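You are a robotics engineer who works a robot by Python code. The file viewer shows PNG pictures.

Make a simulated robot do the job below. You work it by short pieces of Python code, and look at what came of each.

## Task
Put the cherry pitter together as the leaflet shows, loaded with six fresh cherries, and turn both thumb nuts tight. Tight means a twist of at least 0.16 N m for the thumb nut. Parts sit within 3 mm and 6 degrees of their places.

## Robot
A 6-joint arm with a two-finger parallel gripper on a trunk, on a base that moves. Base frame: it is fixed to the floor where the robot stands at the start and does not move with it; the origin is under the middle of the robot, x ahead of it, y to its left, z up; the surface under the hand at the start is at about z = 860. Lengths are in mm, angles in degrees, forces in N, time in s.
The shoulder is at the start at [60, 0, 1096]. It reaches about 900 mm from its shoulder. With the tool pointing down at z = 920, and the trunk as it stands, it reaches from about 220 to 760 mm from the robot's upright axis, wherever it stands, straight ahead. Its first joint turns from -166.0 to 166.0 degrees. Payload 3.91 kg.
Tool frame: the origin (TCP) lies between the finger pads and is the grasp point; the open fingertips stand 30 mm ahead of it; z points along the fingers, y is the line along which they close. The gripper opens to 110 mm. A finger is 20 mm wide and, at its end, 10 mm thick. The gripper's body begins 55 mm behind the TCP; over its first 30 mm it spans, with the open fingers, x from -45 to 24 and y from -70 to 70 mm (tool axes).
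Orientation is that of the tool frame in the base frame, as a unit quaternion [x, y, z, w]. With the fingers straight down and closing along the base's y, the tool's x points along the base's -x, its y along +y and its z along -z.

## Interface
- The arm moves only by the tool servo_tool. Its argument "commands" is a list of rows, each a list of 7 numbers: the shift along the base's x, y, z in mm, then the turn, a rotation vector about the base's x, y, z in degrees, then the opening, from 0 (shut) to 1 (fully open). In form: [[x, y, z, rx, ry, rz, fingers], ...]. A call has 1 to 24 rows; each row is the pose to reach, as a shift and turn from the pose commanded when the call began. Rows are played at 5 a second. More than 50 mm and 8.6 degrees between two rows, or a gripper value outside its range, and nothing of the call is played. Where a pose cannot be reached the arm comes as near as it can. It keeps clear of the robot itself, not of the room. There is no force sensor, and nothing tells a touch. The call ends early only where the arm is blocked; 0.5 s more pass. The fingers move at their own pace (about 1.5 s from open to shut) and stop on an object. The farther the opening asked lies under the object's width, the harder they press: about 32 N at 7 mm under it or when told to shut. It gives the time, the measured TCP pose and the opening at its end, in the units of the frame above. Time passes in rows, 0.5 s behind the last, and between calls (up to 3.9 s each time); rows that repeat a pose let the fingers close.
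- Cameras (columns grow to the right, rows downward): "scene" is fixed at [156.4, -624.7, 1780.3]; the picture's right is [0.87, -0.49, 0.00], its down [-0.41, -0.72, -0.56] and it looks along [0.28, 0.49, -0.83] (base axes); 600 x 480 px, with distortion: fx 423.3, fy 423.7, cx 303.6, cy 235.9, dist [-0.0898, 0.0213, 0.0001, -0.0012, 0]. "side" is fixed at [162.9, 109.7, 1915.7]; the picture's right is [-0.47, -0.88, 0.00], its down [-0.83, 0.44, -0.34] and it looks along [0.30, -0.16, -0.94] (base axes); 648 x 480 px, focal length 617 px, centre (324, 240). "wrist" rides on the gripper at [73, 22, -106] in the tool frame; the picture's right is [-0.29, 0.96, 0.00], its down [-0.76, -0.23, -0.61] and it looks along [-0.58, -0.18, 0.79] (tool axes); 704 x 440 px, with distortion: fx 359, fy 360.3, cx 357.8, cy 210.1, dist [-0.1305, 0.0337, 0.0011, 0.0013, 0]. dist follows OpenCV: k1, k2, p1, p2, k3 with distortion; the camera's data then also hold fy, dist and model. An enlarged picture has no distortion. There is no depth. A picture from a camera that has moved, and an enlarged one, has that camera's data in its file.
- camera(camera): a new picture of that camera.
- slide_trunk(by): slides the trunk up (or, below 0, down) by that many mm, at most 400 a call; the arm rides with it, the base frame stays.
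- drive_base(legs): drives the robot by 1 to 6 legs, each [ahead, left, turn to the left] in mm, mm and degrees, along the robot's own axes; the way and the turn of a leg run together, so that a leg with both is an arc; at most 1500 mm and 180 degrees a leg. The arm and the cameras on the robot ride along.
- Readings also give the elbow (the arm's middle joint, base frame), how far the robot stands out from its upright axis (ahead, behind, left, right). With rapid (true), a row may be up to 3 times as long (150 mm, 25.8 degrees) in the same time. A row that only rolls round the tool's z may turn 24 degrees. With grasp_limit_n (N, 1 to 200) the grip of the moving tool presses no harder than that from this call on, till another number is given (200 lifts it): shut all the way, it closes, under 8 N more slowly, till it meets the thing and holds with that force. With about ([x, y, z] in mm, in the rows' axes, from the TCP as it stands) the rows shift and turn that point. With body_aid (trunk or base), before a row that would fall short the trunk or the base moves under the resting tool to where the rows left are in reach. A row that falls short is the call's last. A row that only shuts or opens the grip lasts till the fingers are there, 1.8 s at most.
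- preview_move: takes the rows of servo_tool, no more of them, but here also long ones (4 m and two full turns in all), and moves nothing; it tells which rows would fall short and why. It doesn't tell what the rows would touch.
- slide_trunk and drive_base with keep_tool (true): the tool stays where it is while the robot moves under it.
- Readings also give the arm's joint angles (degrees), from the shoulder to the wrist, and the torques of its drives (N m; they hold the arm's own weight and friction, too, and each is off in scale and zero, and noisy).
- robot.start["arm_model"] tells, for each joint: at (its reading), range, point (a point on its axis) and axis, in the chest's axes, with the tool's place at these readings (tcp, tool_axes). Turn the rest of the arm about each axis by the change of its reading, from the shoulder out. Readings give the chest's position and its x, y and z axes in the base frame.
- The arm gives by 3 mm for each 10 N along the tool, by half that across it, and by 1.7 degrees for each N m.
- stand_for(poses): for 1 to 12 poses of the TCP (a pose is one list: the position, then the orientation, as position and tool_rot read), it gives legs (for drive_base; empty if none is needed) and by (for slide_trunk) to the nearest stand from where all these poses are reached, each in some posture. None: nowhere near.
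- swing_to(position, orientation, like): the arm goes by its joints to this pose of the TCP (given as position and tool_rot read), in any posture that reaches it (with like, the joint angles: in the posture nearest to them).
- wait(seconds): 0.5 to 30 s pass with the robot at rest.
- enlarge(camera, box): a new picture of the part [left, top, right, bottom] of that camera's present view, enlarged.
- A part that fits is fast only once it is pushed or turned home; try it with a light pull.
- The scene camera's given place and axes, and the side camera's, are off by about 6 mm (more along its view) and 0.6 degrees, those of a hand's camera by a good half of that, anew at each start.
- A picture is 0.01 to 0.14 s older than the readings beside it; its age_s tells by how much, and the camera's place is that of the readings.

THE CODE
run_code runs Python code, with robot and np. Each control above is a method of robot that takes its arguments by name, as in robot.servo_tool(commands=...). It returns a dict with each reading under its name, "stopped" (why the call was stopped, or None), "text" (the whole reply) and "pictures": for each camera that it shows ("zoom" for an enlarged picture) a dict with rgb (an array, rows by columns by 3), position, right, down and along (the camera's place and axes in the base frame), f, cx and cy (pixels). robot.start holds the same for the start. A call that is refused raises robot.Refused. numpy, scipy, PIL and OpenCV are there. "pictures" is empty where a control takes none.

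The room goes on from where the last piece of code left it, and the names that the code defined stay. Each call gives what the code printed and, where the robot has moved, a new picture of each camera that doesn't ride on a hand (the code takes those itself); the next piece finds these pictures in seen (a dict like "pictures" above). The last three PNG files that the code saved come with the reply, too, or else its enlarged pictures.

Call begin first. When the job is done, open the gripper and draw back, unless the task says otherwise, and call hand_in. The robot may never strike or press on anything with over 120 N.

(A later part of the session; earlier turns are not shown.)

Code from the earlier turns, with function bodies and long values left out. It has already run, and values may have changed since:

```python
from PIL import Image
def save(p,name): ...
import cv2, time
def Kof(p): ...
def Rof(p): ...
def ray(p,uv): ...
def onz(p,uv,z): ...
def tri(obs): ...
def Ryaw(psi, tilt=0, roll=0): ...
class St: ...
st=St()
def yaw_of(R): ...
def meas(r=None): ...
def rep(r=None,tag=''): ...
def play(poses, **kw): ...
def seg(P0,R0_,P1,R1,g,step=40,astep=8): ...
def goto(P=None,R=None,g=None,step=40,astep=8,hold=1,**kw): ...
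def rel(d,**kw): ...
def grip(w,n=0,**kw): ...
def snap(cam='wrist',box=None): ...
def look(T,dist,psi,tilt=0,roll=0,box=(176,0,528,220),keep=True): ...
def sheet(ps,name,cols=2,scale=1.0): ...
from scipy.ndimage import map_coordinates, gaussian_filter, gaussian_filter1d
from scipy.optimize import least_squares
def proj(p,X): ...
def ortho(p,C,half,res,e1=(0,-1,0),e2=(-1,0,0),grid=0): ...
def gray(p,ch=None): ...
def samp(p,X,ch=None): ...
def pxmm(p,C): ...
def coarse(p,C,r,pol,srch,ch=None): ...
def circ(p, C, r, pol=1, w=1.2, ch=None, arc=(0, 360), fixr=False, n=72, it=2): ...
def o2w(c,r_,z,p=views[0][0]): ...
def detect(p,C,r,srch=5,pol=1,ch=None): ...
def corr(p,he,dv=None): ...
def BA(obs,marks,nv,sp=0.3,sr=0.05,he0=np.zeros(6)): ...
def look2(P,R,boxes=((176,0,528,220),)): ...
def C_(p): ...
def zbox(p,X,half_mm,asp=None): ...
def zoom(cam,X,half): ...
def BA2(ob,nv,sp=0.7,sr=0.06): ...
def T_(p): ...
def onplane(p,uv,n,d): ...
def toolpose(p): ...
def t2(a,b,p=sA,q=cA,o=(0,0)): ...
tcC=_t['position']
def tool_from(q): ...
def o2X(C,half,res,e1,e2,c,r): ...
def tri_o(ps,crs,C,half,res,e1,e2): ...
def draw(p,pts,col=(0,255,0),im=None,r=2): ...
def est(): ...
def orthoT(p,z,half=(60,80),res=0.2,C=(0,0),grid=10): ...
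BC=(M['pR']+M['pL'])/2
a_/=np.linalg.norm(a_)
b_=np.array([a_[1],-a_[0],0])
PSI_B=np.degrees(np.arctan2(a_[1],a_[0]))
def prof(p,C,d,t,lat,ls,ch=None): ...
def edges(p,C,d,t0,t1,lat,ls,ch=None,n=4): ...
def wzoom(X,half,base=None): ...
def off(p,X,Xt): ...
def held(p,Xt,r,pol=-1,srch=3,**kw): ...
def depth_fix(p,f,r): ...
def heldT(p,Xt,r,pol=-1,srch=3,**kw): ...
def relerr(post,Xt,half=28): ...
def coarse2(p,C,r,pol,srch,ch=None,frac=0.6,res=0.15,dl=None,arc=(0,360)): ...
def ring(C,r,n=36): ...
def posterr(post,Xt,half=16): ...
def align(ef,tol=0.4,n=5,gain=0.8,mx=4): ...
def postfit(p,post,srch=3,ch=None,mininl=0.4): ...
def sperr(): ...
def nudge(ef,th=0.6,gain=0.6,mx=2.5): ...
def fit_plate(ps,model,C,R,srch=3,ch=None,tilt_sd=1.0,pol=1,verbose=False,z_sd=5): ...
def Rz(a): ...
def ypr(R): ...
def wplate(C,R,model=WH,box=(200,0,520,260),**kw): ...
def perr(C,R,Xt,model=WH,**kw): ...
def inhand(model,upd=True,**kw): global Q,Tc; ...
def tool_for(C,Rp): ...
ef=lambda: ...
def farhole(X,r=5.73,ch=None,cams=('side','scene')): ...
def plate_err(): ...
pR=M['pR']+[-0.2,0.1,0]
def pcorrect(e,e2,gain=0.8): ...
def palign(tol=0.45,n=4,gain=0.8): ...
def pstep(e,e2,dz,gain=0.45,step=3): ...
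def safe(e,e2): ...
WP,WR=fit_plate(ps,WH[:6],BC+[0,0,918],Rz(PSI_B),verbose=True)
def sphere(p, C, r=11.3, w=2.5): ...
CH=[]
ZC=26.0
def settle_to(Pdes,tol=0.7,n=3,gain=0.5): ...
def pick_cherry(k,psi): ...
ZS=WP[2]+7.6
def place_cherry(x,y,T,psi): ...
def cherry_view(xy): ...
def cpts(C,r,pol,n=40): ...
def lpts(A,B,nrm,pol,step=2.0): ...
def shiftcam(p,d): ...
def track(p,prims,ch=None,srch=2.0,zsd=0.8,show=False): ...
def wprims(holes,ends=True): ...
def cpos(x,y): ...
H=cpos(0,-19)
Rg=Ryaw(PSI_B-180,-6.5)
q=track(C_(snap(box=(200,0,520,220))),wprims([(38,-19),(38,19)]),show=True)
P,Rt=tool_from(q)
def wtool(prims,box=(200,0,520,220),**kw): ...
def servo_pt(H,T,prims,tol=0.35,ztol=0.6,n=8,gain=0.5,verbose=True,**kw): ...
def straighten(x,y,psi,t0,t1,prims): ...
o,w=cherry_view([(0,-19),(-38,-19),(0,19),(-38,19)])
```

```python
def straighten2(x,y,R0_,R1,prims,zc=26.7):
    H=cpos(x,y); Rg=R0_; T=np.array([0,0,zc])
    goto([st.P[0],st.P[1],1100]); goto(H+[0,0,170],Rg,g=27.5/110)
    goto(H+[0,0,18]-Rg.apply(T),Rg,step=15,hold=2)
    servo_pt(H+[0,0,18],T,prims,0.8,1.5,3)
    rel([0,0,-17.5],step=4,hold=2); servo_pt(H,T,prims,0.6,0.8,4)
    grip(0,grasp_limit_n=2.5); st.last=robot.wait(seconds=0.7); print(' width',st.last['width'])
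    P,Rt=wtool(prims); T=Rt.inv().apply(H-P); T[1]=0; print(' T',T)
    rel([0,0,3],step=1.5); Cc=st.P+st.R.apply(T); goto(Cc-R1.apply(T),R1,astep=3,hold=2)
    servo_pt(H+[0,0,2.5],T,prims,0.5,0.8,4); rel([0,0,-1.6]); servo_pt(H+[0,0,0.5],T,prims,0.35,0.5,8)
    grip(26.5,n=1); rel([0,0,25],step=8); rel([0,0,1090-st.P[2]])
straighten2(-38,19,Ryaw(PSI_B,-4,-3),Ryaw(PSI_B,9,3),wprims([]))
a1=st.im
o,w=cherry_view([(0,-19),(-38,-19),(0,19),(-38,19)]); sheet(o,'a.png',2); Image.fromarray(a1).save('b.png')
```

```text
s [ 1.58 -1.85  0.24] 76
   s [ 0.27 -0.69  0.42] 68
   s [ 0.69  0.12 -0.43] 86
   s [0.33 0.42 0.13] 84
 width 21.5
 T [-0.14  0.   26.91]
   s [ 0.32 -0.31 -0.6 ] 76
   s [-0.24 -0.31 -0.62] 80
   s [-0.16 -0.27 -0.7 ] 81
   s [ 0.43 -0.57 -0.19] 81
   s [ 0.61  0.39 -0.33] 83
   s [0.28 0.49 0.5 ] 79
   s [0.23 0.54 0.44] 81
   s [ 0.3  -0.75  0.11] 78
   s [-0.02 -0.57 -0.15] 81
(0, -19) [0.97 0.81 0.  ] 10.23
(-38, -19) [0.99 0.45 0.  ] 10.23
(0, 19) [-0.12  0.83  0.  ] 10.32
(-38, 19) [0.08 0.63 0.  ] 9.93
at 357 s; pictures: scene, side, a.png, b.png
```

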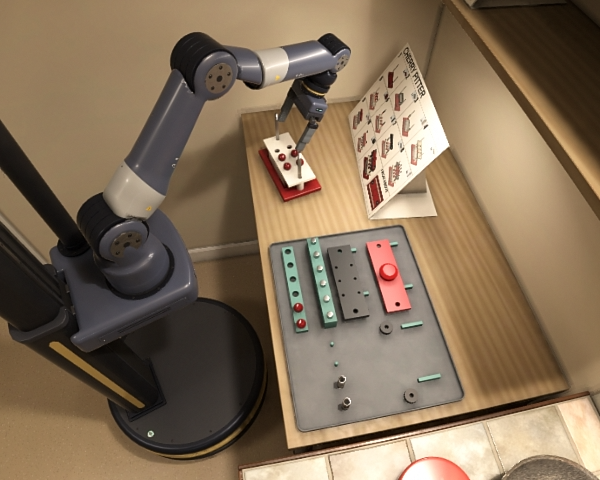

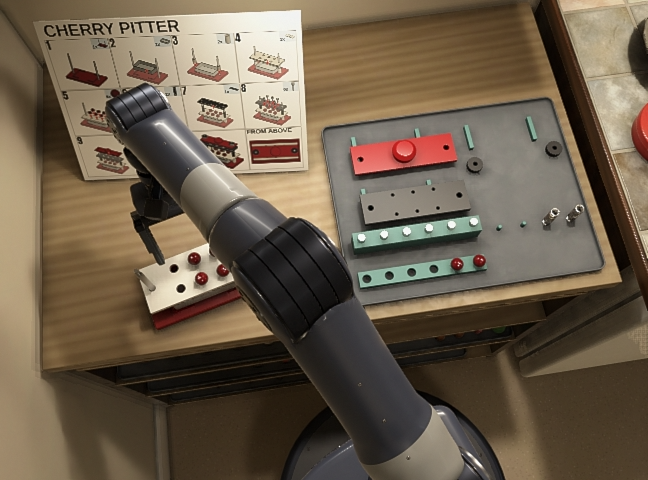

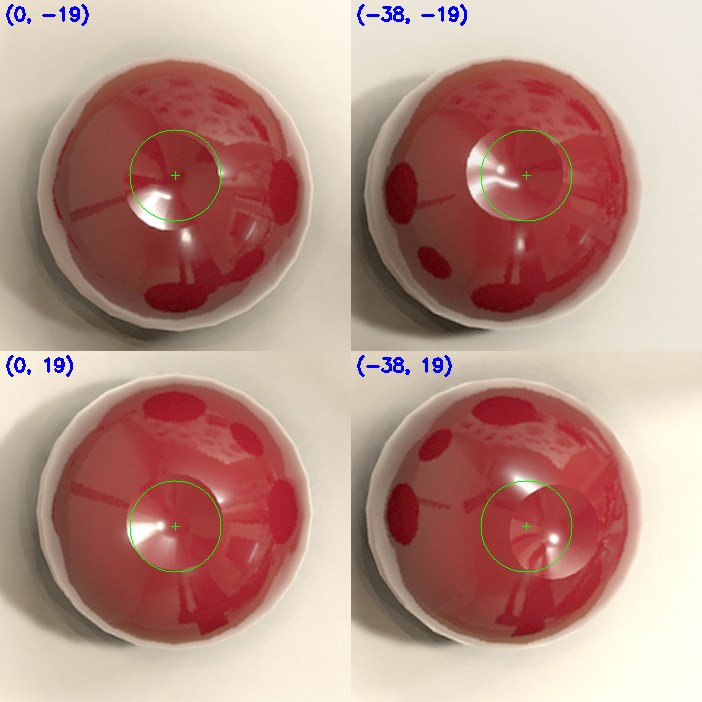

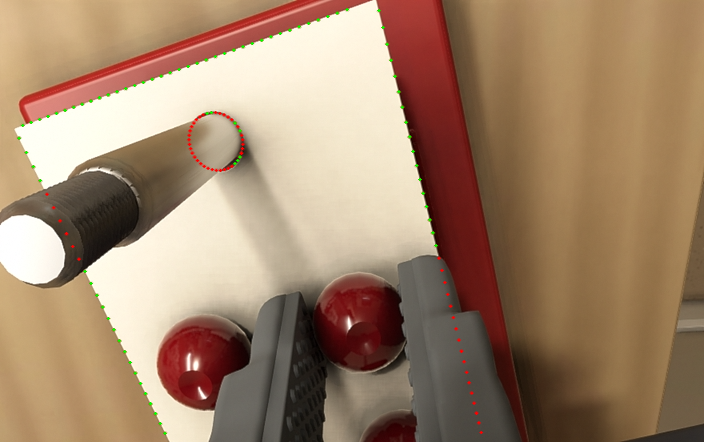

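```python
def straighten2(x,y,R0_,R1,prims,zc=26.7):
    H=cpos(x,y); Rg=R0_; T=np.array([0,0,zc])
    goto([st.P[0],st.P[1],1100]); goto(H+[0,0,170],Rg,g=27.5/110)
    goto(H+[0,0,18]-Rg.apply(T),Rg,step=15,hold=2)
    servo_pt(H+[0,0,18],T,prims,0.8,1.5,3,verbose=False)
    rel([0,0,-17.5],step=4,hold=2); servo_pt(H,T,prims,0.5,0.8,5,verbose=False)
    grip(0,grasp_limit_n=3); st.last=robot.wait(seconds=0.7); print(' width',st.last['width'])
    P,Rt=wtool(prims); T=Rt.inv().apply(H-P); T[1]=0; print(' T',T); ims=[wzoom(H,20)]
    rel([0,0,4],step=1.5); Cc=st.P+st.R.apply(T); goto(Cc-R1.apply(T),R1,astep=3,hold=2); ims.append(wzoom(H,20))
    servo_pt(H+[0,0,3],T,prims,0.5,0.8,4,verbose=False); rel([0,0,-2]); e=servo_pt(H+[0,0,0.7],T,prims,0.28,0.6,16,gain=0.4); ims.append(wzoom(H,20))
    grip(26.5,n=1); ims.append(wzoom(H,20)); rel([0,0,25],step=8); rel([0,0,1090-st.P[2]])
    return ims
ims=straighten2(-38,19,Ryaw(PSI_B,-4,-1.5),Ryaw(PSI_B,9,1.5),wprims([]))
o,w=cherry_view([(0,-19),(-38,-19),(0,19),(-38,19)]); sheet(o,'a.png',2); sheet(ims,'b.png',2,0.7)
```

```text
width 21.1
 T [ 1.09  0.   27.23]
   s [-0.43  0.48 -1.1 ] 82
   s [ 0.17  0.15 -0.5 ] 84
(0, -19) [1.2 0.3 0. ] 10.27
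(-38, -19) [ 1.17 -0.17  0.  ] 10.23
(0, 19) [-0.01  0.33  0.  ] 10.33
(-38, 19) [0.16 0.11 0.  ] 9.97
at 381 s; pictures: scene, side, a.png, b.png
```

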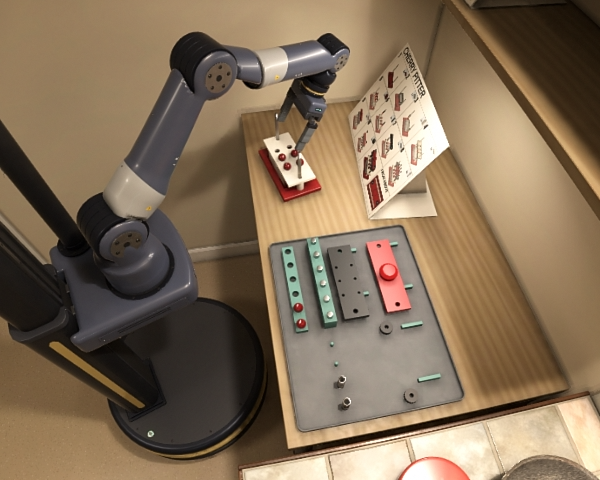

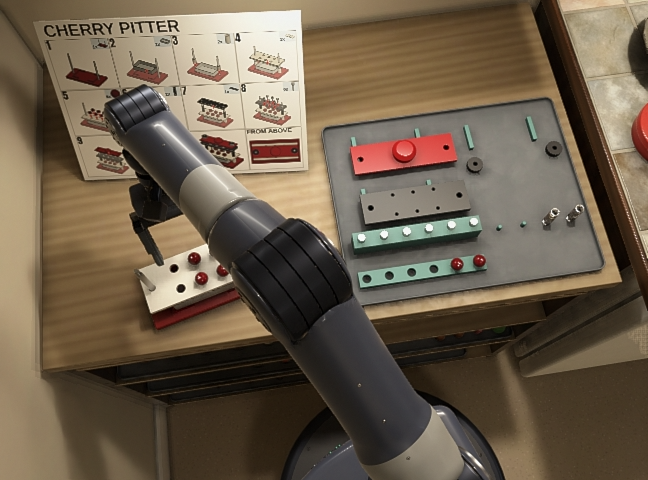

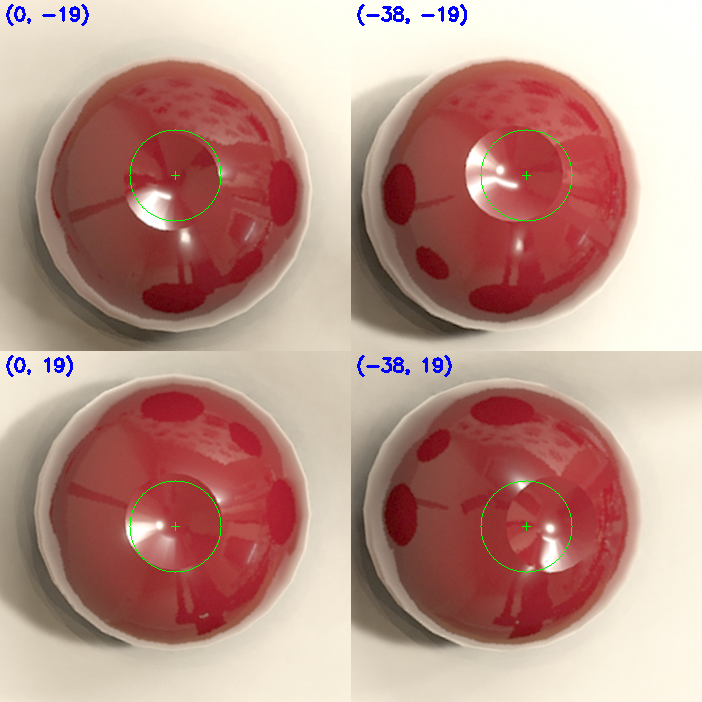

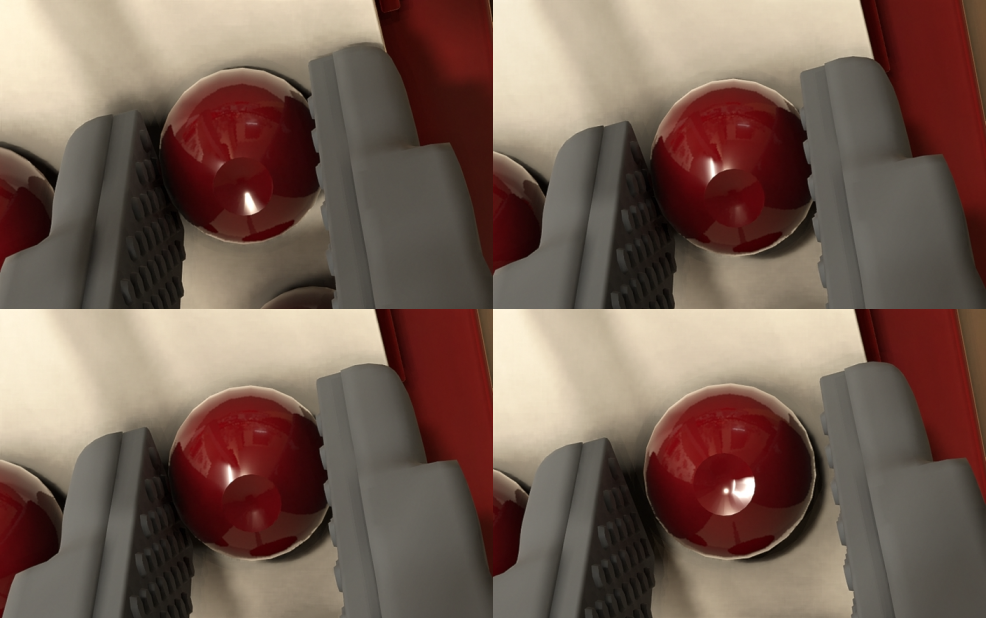

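```python
def straighten3(x,y,R0_,R1,prims,zc=26.3):
    H=cpos(x,y); Rg=R0_; T=np.array([0,0,zc])
    goto([st.P[0],st.P[1],1100]); goto(H+[0,0,170],Rg,g=27.5/110)
    goto(H+[0,0,18]-Rg.apply(T),Rg,step=15,hold=2)
    servo_pt(H+[0,0,18],T,prims,0.8,1.5,3,verbose=False)
    rel([0,0,-17.5],step=4,hold=2); servo_pt(H,T,prims,0.5,0.6,5,verbose=False)
    grip(0,grasp_limit_n=2.5); st.last=robot.wait(seconds=0.7); print(' width',st.last['width'])
    P,Rt=wtool(prims); T=Rt.inv().apply(H-P); T[1]=0; print(' T',T); ims=[wzoom(H,20)]
    rel([0,0,4],step=1.5); Cc=st.P+st.R.apply(T); goto(Cc-R1.apply(T),R1,astep=3,hold=2); ims.append(wzoom(H,20))
    servo_pt(H+[0,0,3],T,prims,0.5,0.8,4,verbose=False); rel([0,0,-2]); e=servo_pt(H+[0,0,0.6],T,prims,0.35,0.6,10,gain=0.4)
    rel([0,0,-1.2+e[2]],hold=2); P,Rt=wtool(prims); print(' touch',H-P-Rt.apply(T)); ims.append(wzoom(H,20))
    grip(26.5,n=1); ims.append(wzoom(H,20)); rel([0,0,25],step=8); rel([0,0,1090-st.P[2]])
    return ims
ims=straighten3(-38,19,Ryaw(PSI_B,-4,0),Ryaw(PSI_B,8,1),wprims([]))
o,w=cherry_view([(0,-19),(-38,-19),(0,19),(-38,19)]); sheet(o,'a.png',2); sheet(ims,'b.png',2,0.7)
```

```text
width 21.9
 T [ 0.76  0.   26.32]
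   s [-0.57  0.34 -0.72] 84
   s [-0.07  0.07  0.11] 78
 touch [0.48 0.65 0.17]
(0, -19) [1.35 0.83 0.  ] 10.23
(-38, -19) [1.42 0.37 0.  ] 10.2
(0, 19) [0.3  0.87 0.  ] 10.31
(-38, 19) [0.44 0.63 0.  ] 9.95
at 405 s; pictures: scene, side, a.png, b.png
```

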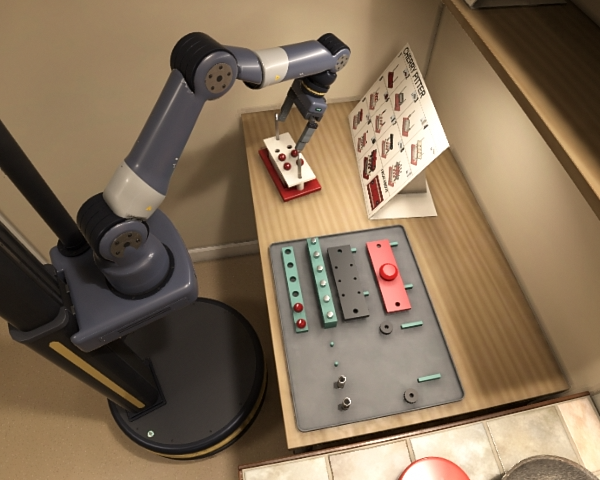

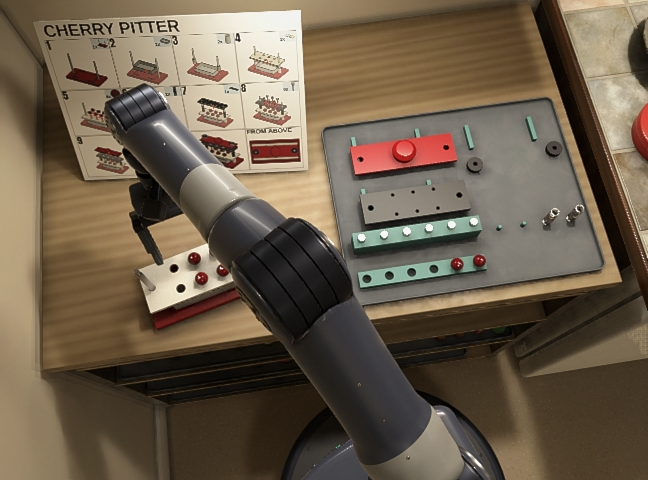

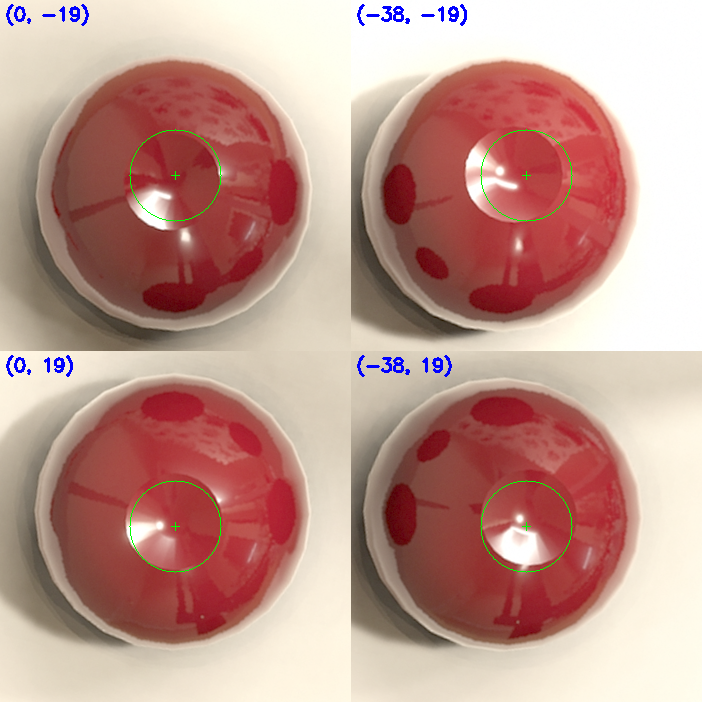

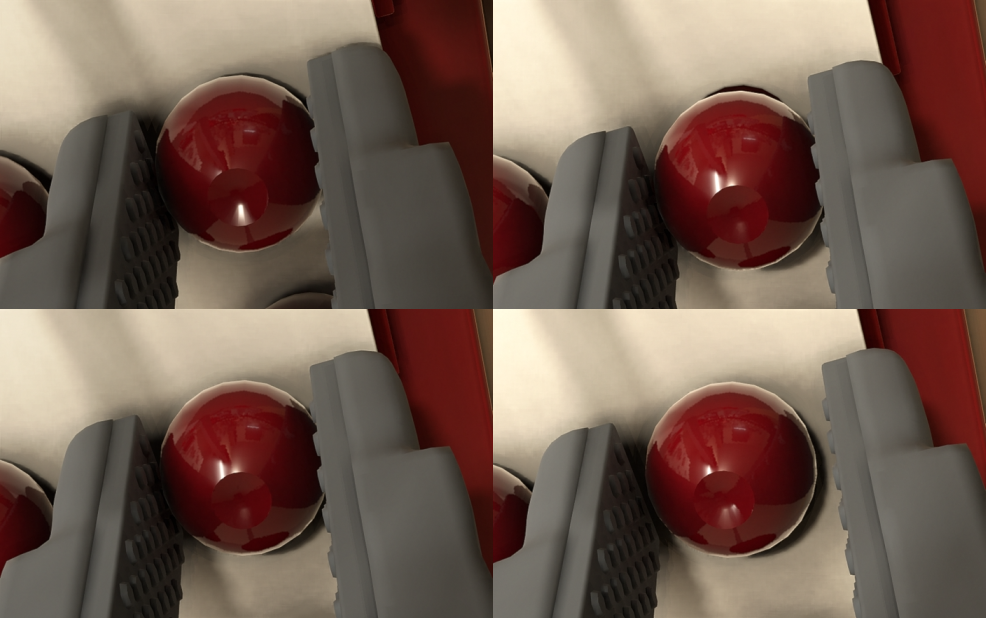

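```python
def pick_cherry(k,psi):
    X=CH[k]; R=Ryaw(psi)
    goto(X+[0,0,ZC+70],R,g=31/110); goto(X+[0,0,ZC+16],step=20,hold=2)
    def cerr():
        wz=wzoom(X,25); f=sphere(wz,X,10.8); o,v=ray(wz,proj(wz,f['C'])); Xm=o+v*(X[2]-o[2])/v[2]; return off(wz,Xm,[0,0,ZC])
    e=cerr(); print(' approach',e); assert np.linalg.norm(e[:2])<3.5
    rel([0.8*e[0],0.8*e[1],e[2]+0.3],step=5,hold=2); z1=est()[0][2]-X[2]
    grip(0,grasp_limit_n=2.5); st.last=robot.wait(seconds=0.7); z2=est()[0][2]-X[2]; zc=(z1+z2)/2; print(' width',st.last['width'],z1,z2)
    rel([0,0,8],step=4); rel([0,0,60],step=20,hold=1)
    P,Rt=tool_from(C_(snap())); wz=wzoom(P+Rt.apply([0,0,zc]),22); P,Rt=tool_from(wz); f=sphere(wz,P+Rt.apply([0,0,zc]),10.8)
    o,v=ray(wz,proj(wz,f['C'])); Xm=o+v*(P[2]-zc-o[2])/v[2]; T=Rt.inv().apply(Xm-P); print(' in hand',T,round(f['r'],2),f['inl'],'w',st.last['width'])
    st.wz=wz; T[1]=0
    return T
def place_cherry(x,y,T,psi,prims):
    H=cpos(x,y); R=Ryaw(psi); Pd=H-R.apply(T)
    goto([st.P[0],st.P[1],1085]); goto([Pd[0],Pd[1],1085],R,step=35)
    goto(Pd+[0,0,60],step=25); goto(Pd+[0,0,18],step=15,hold=2)
    servo_pt(H+[0,0,18],T,prims,0.8,1.5,3,verbose=False); rel([0,0,-14.5],step=4,hold=2)
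    servo_pt(H+[0,0,3],T,prims,0.5,0.8,4,verbose=False); rel([0,0,-2]); e=servo_pt(H+[0,0,0.6],T,prims,0.35,0.6,10,gain=0.4)
    rel([0,0,-1.2+e[2]],hold=2); P,Rt=wtool(prims); print(' touch',H-P-Rt.apply(T))
    grip(26.5,n=1); rel([0,0,25],step=8); st.wz=wzoom(H,45); rel([0,0,1085-st.P[2]])
ims=[]
for k,(x,y),holes in ((4,(38,-19),[(38,19)]),(5,(38,19),[])):
    goto([st.P[0],st.P[1],1100]); goto([CH[k][0]+20,CH[k][1]+40,1085],-109.3,g=31/110)
    T=pick_cherry(k,-109.3); ims.append(st.wz)
    assert 20.5<st.last['width']<23 and np.linalg.norm(T[:2])<3
    place_cherry(x,y,T,PSI_B-180,wprims(holes)); ims.append(st.wz)
sheet(ims,'b.png',2,0.7)
o,w=cherry_view([(38,-19),(0,-19),(-38,-19),(38,19),(0,19),(-38,19)]); sheet(o,'a.png',3)
```

```text
approach [  0.43  -0.22 -14.91]
 width 21.4 27.321380245898354 27.725285028352573
 in hand [ 1.07  0.38 27.52] 10.29 0.4861111111111111 w 21.4
   s [-0.18 -0.15  0.48] 80
 touch [-0.16 -0.12  0.12]
 approach [  1.17  -1.36 -13.88]
 width 20.9 27.99351697100542 27.553786272888487
 in hand [-0.39  0.21 27.77] 10.23 0.4722222222222222 w 20.9
   s [-0.6  -0.14 -1.96] 78
   s [-0.59 -0.07 -1.7 ] 79
   s [-0.59 -0.05 -1.76] 78
   s [ 0.54  0.34 -0.46] 62
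   s [ 0.64  0.35 -0.35] 56
   s [ 0.74  0.29 -0.44] 55
   s [ 0.77  0.24 -0.3 ] 47
   s [0.46 0.3  1.94] 25
   s [0.46 0.21 0.18] 65
   s [0.45 0.2  0.18] 69
 touch [ 0.54  0.2  -0.47]
(38, -19) [1.3  1.95 0.  ] 10.42
(0, -19) [1.51 1.1  0.  ] 10.03
(-38, -19) [1.04 0.7  0.  ] 10.17
(38, 19) [0.63 1.95 0.  ] 10.4
(0, 19) [0.03 1.5  0.  ] 10.33
(-38, 19) [0.12 1.12 0.  ] 10.02
at 466 s; pictures: scene, side, b.png, a.png
```

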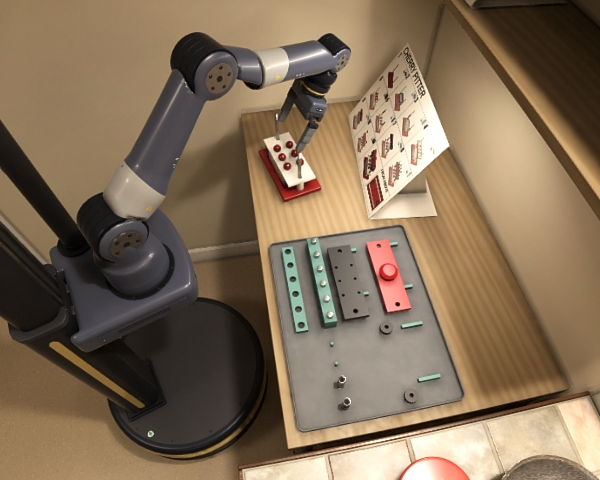

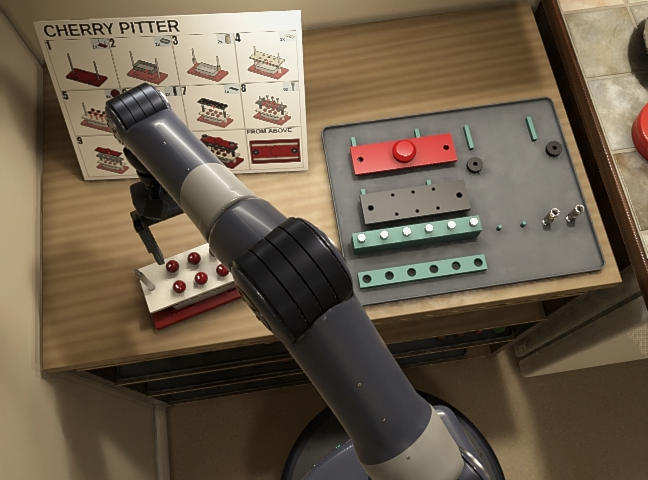

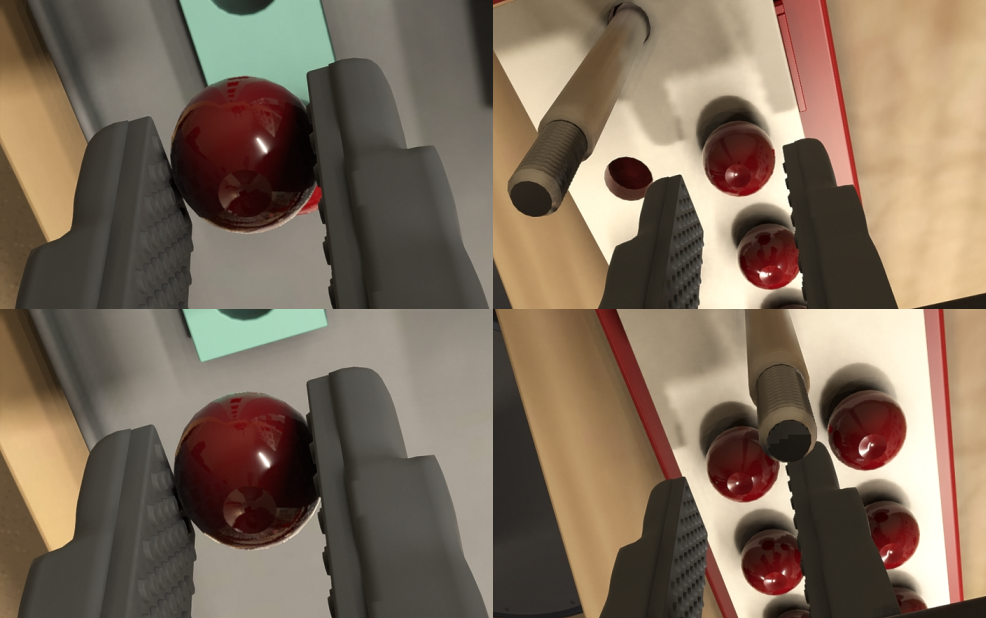

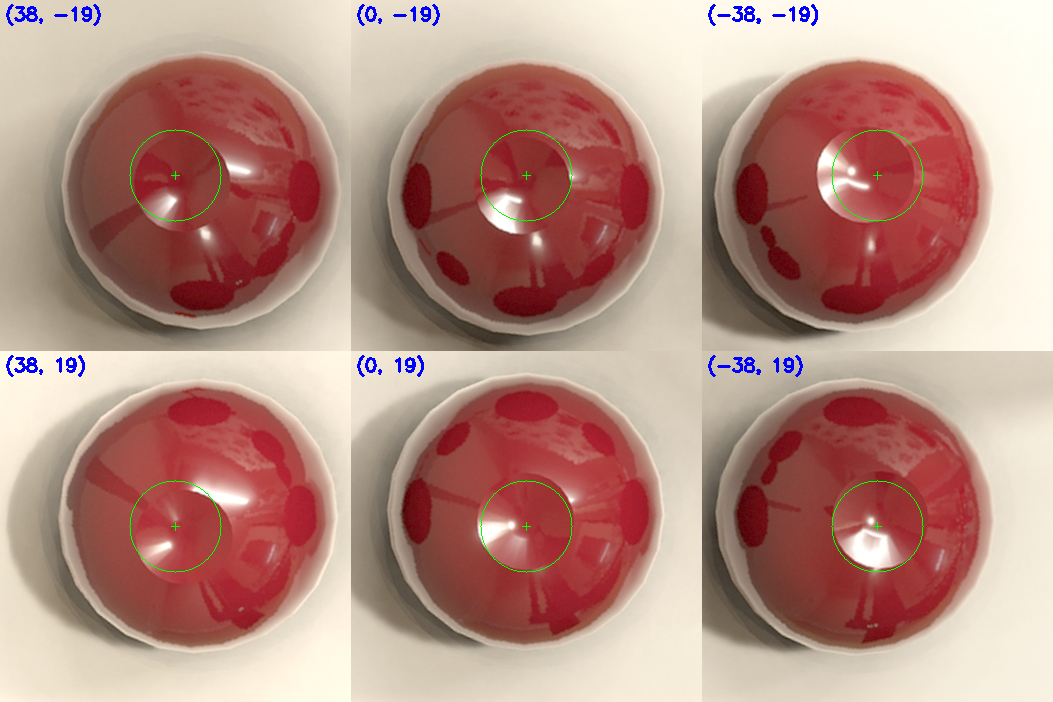

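```python
SG=[np.array([327.3,-489.5,910.5]),np.array([342.4,-447.2,910.5])]
goto([st.P[0],st.P[1],1110]); goto([430,-200,1100],Ryaw(50,28),g=34/110)
Rg=Ryaw(70.7,28); Pg=SG[0]-Rg.apply([0,0,12])
goto(Pg+[0,0,110],Rg); goto(Pg+[0,0,35],hold=2); rep()
w=C_(snap()); wz=wzoom(SG[0],18,w); cz=zoom('scene',SG[0]-[0,0,20],35)
sheet([w,wz,ortho(wz,SG[0],12,0.05,grid=2),cz],'a.png')
```

```text
t 474.3 P [ 328.5 -482.8  952.7] err [-0.66  1.38 -3.4 ] yaw 70.88 roterr [0.23 0.27 0.  ] w 34.8 stopped None
at 474 s; pictures: scene, side, a.png
```

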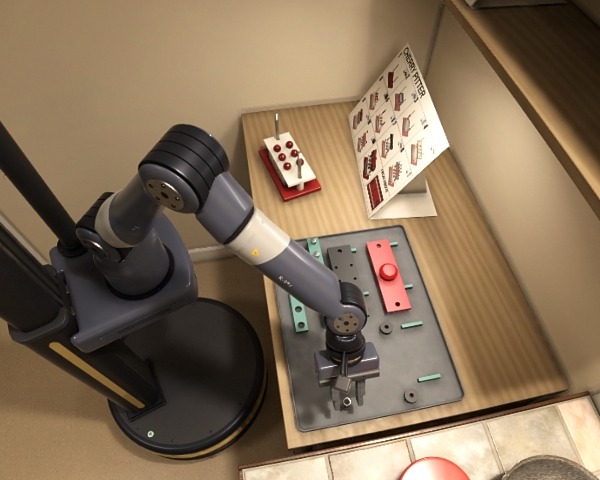

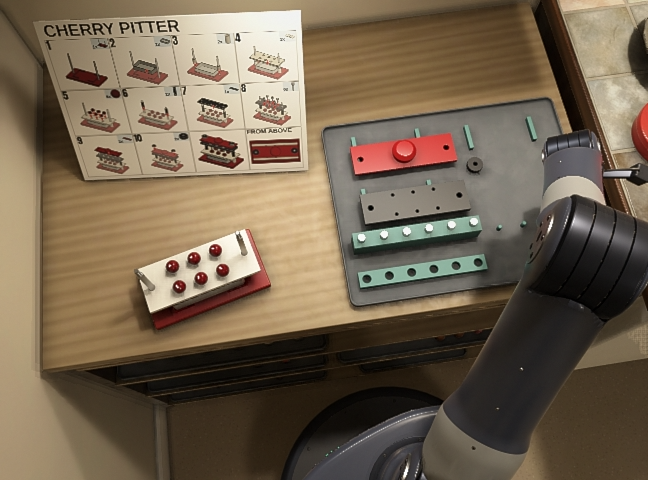

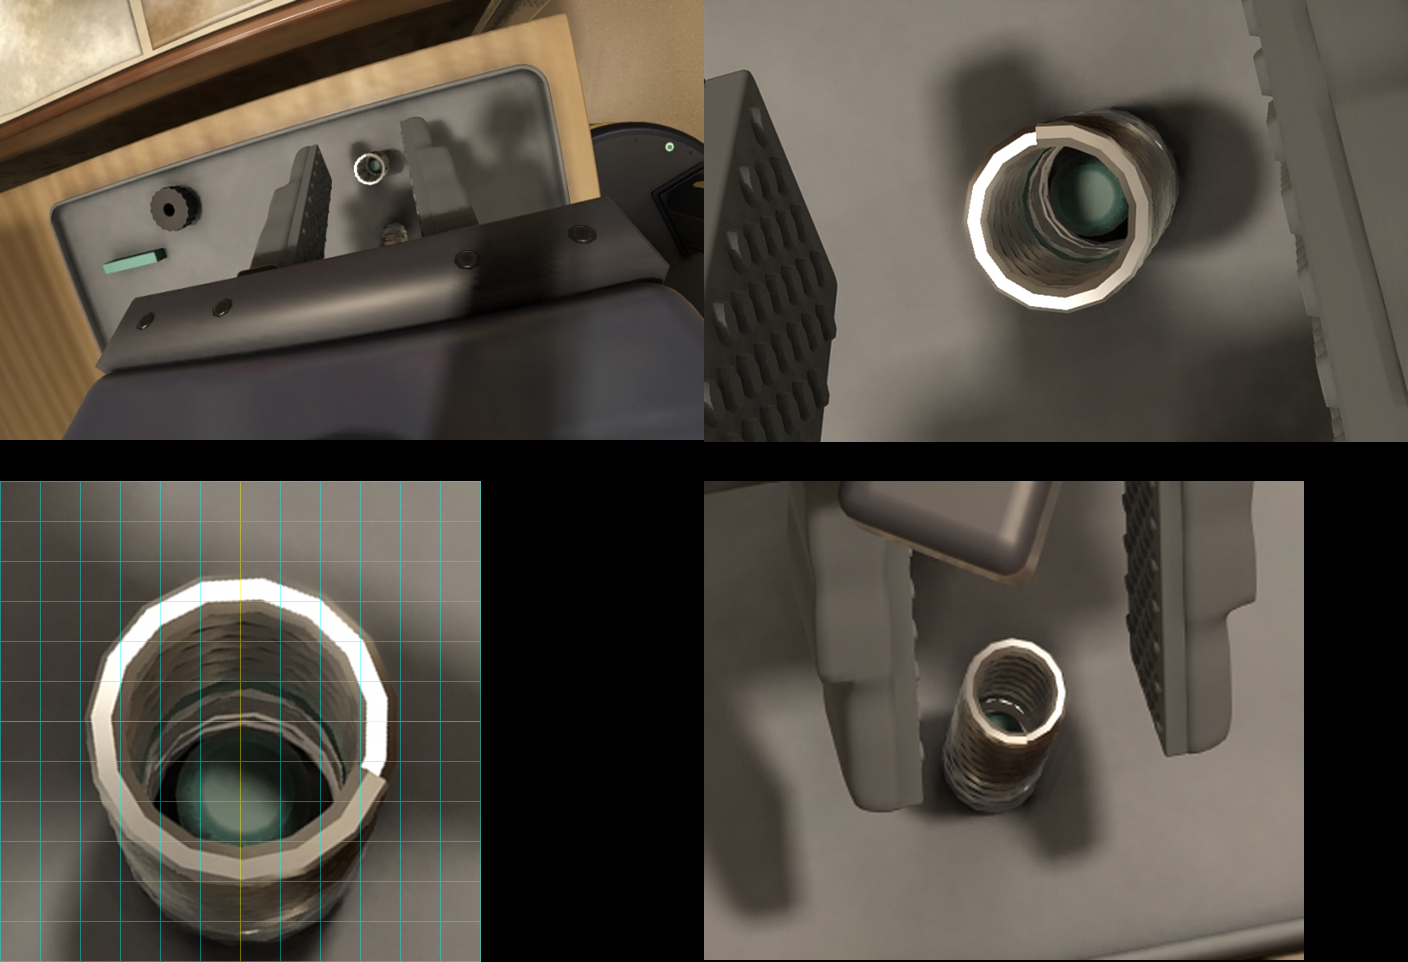

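```python
def springfit(p,X,srch=3):
    ang=np.linspace(0,2*np.pi,56,endpoint=False); d=np.stack([np.cos(ang),np.sin(ang),0*ang],1); best=None
    C=np.array(X,float)
    for res,sr in ((0.2,srch),(0.04,0.3)):
        a=np.arange(-sr,sr+1e-6,res); G=C+np.stack(np.meshgrid(a,a,[0],indexing='ij'),-1).reshape(-1,3)
        m=(samp(p,G[:,None]+d*6.65)+samp(p,G[:,None]+d*7.05))/2; i=samp(p,G[:,None]+d*6.05); o=samp(p,G[:,None]+d*7.6)
        s=np.clip((m-i)/(m+i+20),-0.1,0.15)+np.clip((m-o)/(m+o+20),-0.1,0.15); s=np.nan_to_num(s).mean(1); C=G[s.argmax()]
    return C,s.max()
def sgerr(X0,zt=12):
    wz=wzoom(X0,18); C,s=springfit(wz,X0); st.wz=wz; st.im=draw(wz,ring(C,6.85),r=1); print('   score',round(s,3)); return off(wz,C,[0,0,zt])
def pick_spring(X0):
    e=sgerr(X0); print(e); rel([0.8*e[0],0.8*e[1],0]); rel([0,0,e[2]],step=10,hold=2)
    e=align(lambda:sgerr(X0),0.6,4,gain=0.5); z1=est()[0][2]
    grip(0,grasp_limit_n=8); st.last=robot.wait(seconds=0.7); rep(); z2=est()[0][2]
    Tz=st.R.inv().apply([0,0,X0[2]-(z1+z2)/2])
    zt=((z1+z2)/2-X0[2])/np.cos(np.radians(28)); print('zt',zt)
    rel([0,0,22],step=4); rel([0,0,50],step=15,hold=2)
    P,R=tool_from(C_(snap())); wz=wzoom(P+R.apply([0,0,zt]),16); P,R=tool_from(wz); C,s=springfit(wz,P+R.apply([0,0,zt])); T=R.inv().apply(C-P); print('T',T,s)
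    im=draw(wz,ring(C,6.85),r=1); st.im=draw(wz,ring(C-[0,0,46],5.75),(0,0,255),im,1)
    return T
Tsg=pick_spring(SG[0])
sheet([st.im,zoom('scene',st.P-[0,0,30],45)],'a.png')
```

```text
score 0.291
[  1.51  -0.17 -32.23]
   score 0.291
  e [ 0.63 -0.45 -1.76]
   score 0.291
  e [-0.33 -0.1  -1.85]
 t 479.2 P [ 330.5 -482.5  922.8] err [-0.18  2.04 -1.06] yaw 70.79 roterr [ 0.18 -0.04  0.08] w 15.8 stopped None
zt 13.982531794842615
T [-0.57  0.29 13.68] 0.22941515
at 482 s; pictures: scene, side, a.png
```

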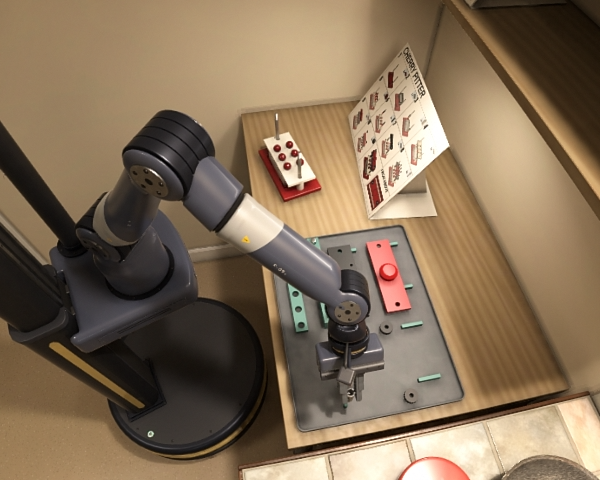

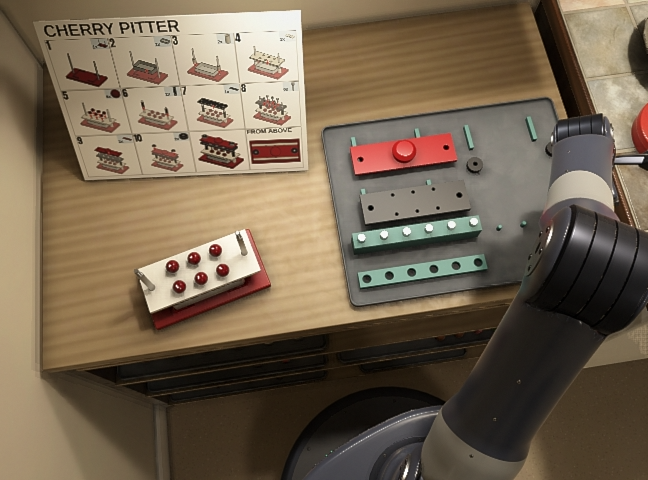

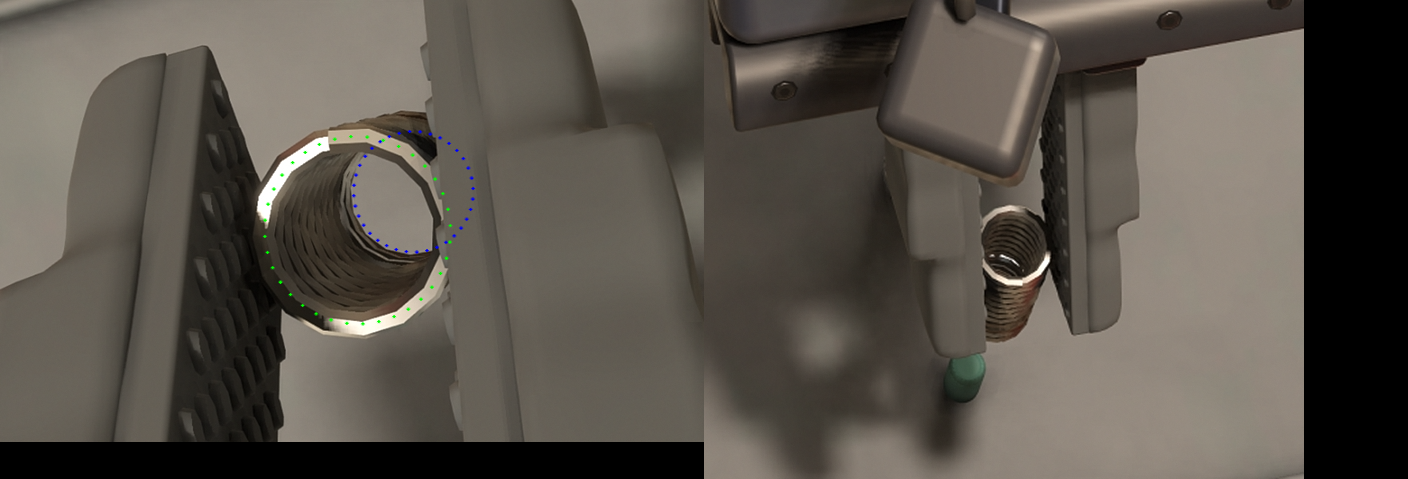

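```python
def over_post(post,T,L,Rb,gap=4):
    goto([st.P[0],st.P[1],1120]); goto([500,-100,1120],Rb)
    goto(post+[0,0,L+35]-Rb.apply(T),Rb); goto(post+[0,0,L+gap+1]-Rb.apply(T),step=10,hold=2); rep()
def showpost(T,L,rt,rb):
    P,R=tool_from(st.wz); im=draw(st.wz,ring(P+R.apply(T),rt),(255,0,0),r=1); im=draw(st.wz,ring(P+R.apply(T)-[0,0,L],rb),(0,0,255),im,1)
    if st.f: im=draw(st.wz,ring(st.f['C'],3.0),im=im,r=1)
    return im
over_post(pR,Tsg,47.3,Ryaw(PSI_B,28))
ef=lambda: posterr(pR,Tsg)
print(ef(),st.f); sheet([showpost(Tsg,46,6.85,6),zoom('scene',pR+[0,0,15],40)],'a.png')
```

```text
t 489.6 P [ 529.2   75.4 1077.2] err [-1.32  1.37 -1.79] yaw 84.34 roterr [-0.03  0.08  0.01] w 15.8 stopped None
[  0.46  -1.31 -50.78] {'C': array([ 531.  ,   66.37, 1014.35]), 'r': 4.0, 'inl': 0.4722222222222222, 'med': 0.032747693491704366, 'score': 0.3222222222222222}
at 490 s; pictures: scene, side, a.png
```

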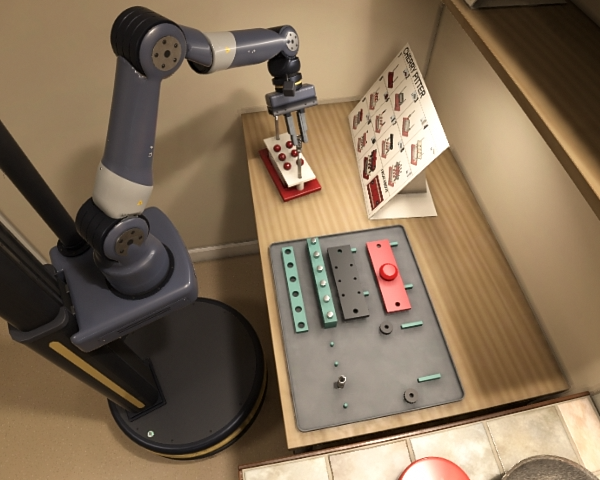

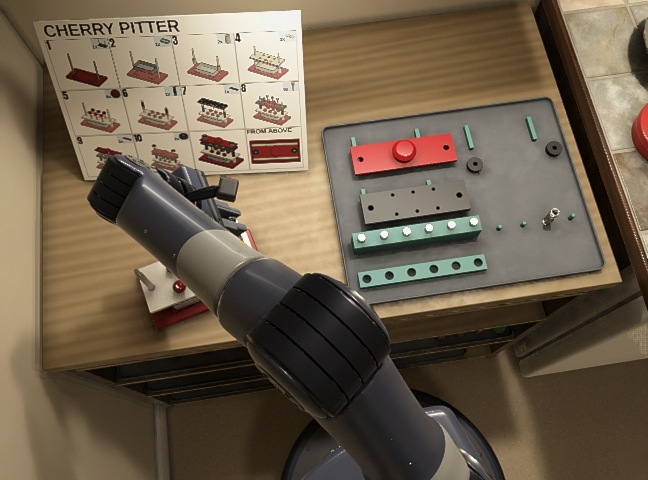

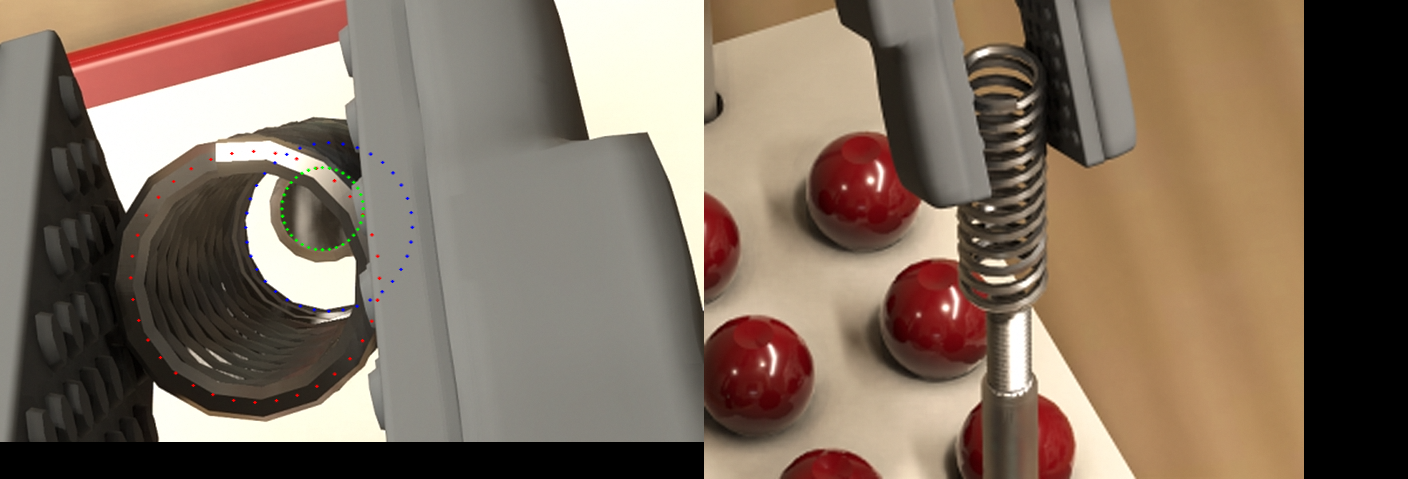

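```python
def dstep(ef,e,dz,gain=0.45,step=3,mx=2.5):
    c=np.zeros(2) if e is None or np.linalg.norm(e[:2])>mx else gain*e[:2]
    rel([c[0],c[1],dz],step=step); e=ef(); print('  d',e,st.f and round(st.f['inl'],2)); return e
e=ef(); e=dstep(ef,e,0,0.6); e=dstep(ef,e,-8); ims=[showpost(Tsg,46,6.85,6)]
e=dstep(ef,e,-9); ims.append(showpost(Tsg,46,6.85,6))
e=dstep(ef,e,-9,step=2); ims.append(showpost(Tsg,46,6.85,6))
sheet(ims+[zoom('scene',pR+[0,0,0],40)],'a.png')
```

```text
d None 0.31
  d None 0.38
  d [  0.06  -0.77 -34.39] 0.68
  d [  0.04  -0.44 -24.09] 0.75
at 494 s; pictures: scene, side, a.png
```

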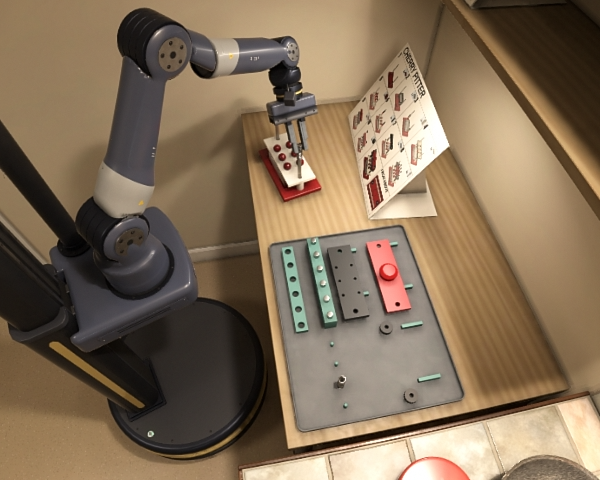

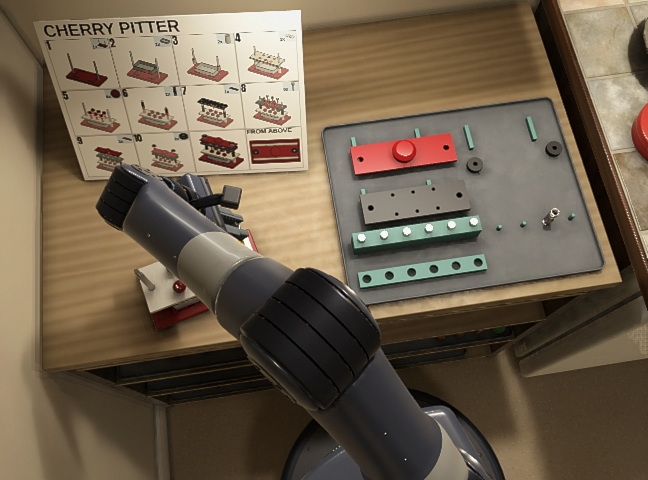

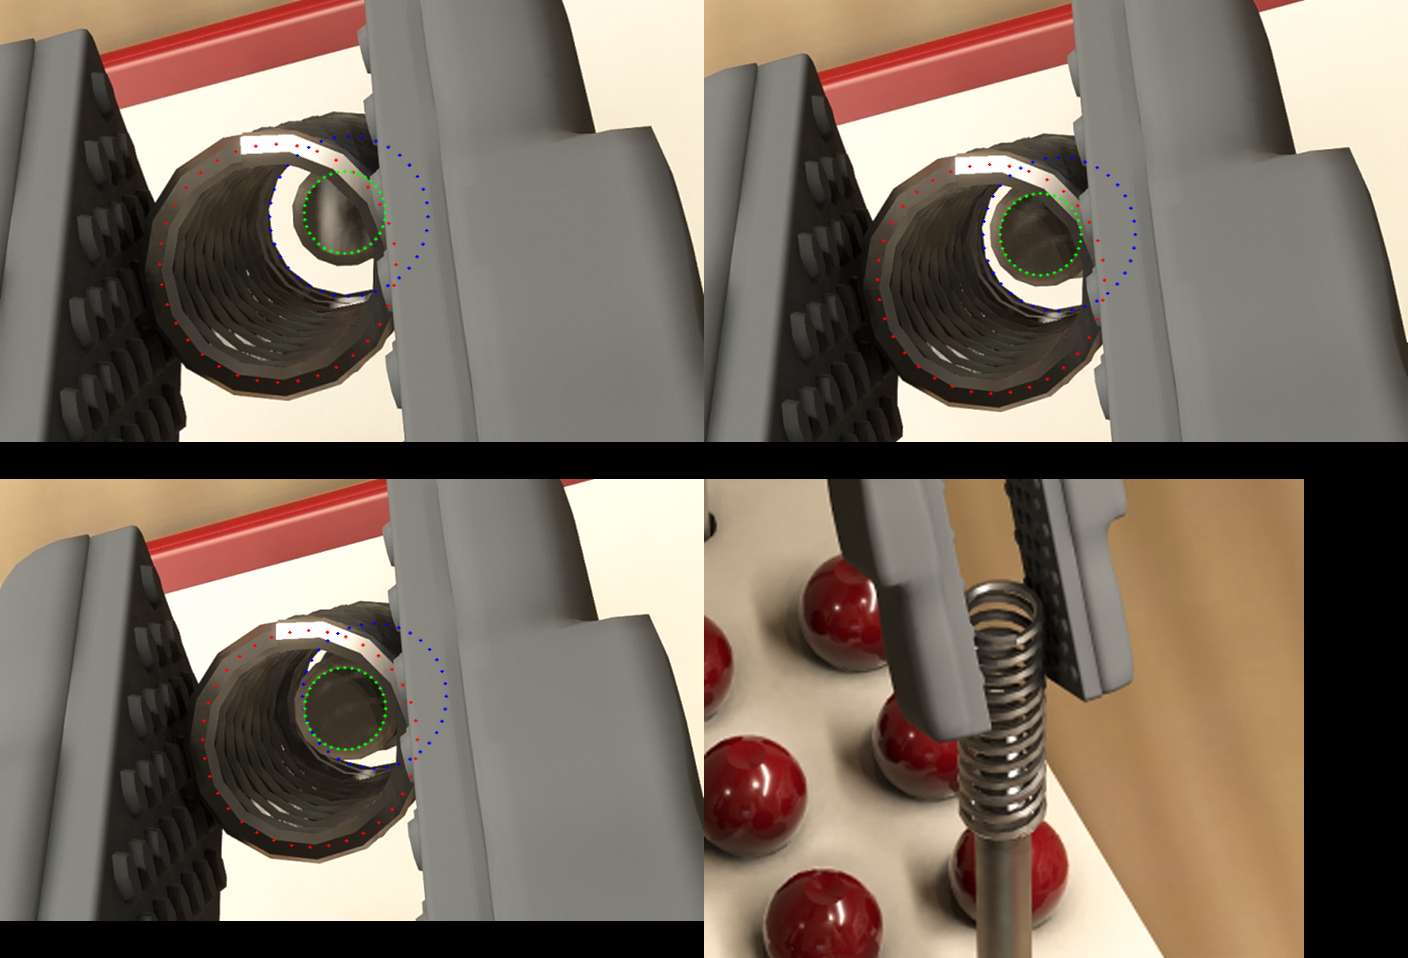

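```python
e=dstep(ef,e,-25,step=5); e=dstep(ef,e,-30,step=5)
X=est()[0]+st.R.apply(Tsg); print(X); e=dstep(ef,e,967.5-X[2],step=4); print(est()[0]+st.R.apply(Tsg))
grip(32); rel([0,0,60],step=20); rel([0,0,70]); a1=zoom('scene',pR+[0,0,-65],50)
goto([430,-200,1110],Ryaw(-12,28),g=34/110)
Rg=Ryaw(-109.3,28); Pg=SG[1]-Rg.apply([0,0,12])
print(robot.preview_move(commands=[[*(Pg+[0,0,100]-st.P),*(Rg*st.R.inv()).as_rotvec(degrees=True),0.3],[*(Pg-st.P),*(Rg*st.R.inv()).as_rotvec(degrees=True),0.3]])['text'])
goto(Pg+[0,0,120],Rg); goto(Pg+[0,0,35],hold=2); rep()
Tsg=pick_spring(SG[1]); sheet([a1,st.im],'a.png')
```

```text
d [-0.35  0.13 -0.46] 0.69
  d [-0.14  0.35 29.19] 0.86
[529.35  68.65 984.6 ]
  d [-0.15  0.23 47.46] 1.0
[530.22  68.34 966.32]
every row is in reach
 t 509.9 P [ 339.6 -452.6  954.4] err [-0.94 -0.08 -1.7 ] yaw -109.53 roterr [ 0.25  0.1  -0.13] w 34.4 stopped None
   score 0.213
[  0.73   0.43 -33.56]
   score 0.159
  e [ 0.9  -1.18 -1.46]
   score 0.155
  e [ 0.26  0.14 -0.59]
 t 514.7 P [ 338.7 -451.4  921.1] err [-2.87  1.36 -1.44] yaw -109.42 roterr [ 0.23  0.09 -0.04] w 15.4 stopped None
zt 12.575844079917374
T [-1.07  1.08 12.  ] 0.13558404
at 518 s; pictures: scene, side, a.png
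```

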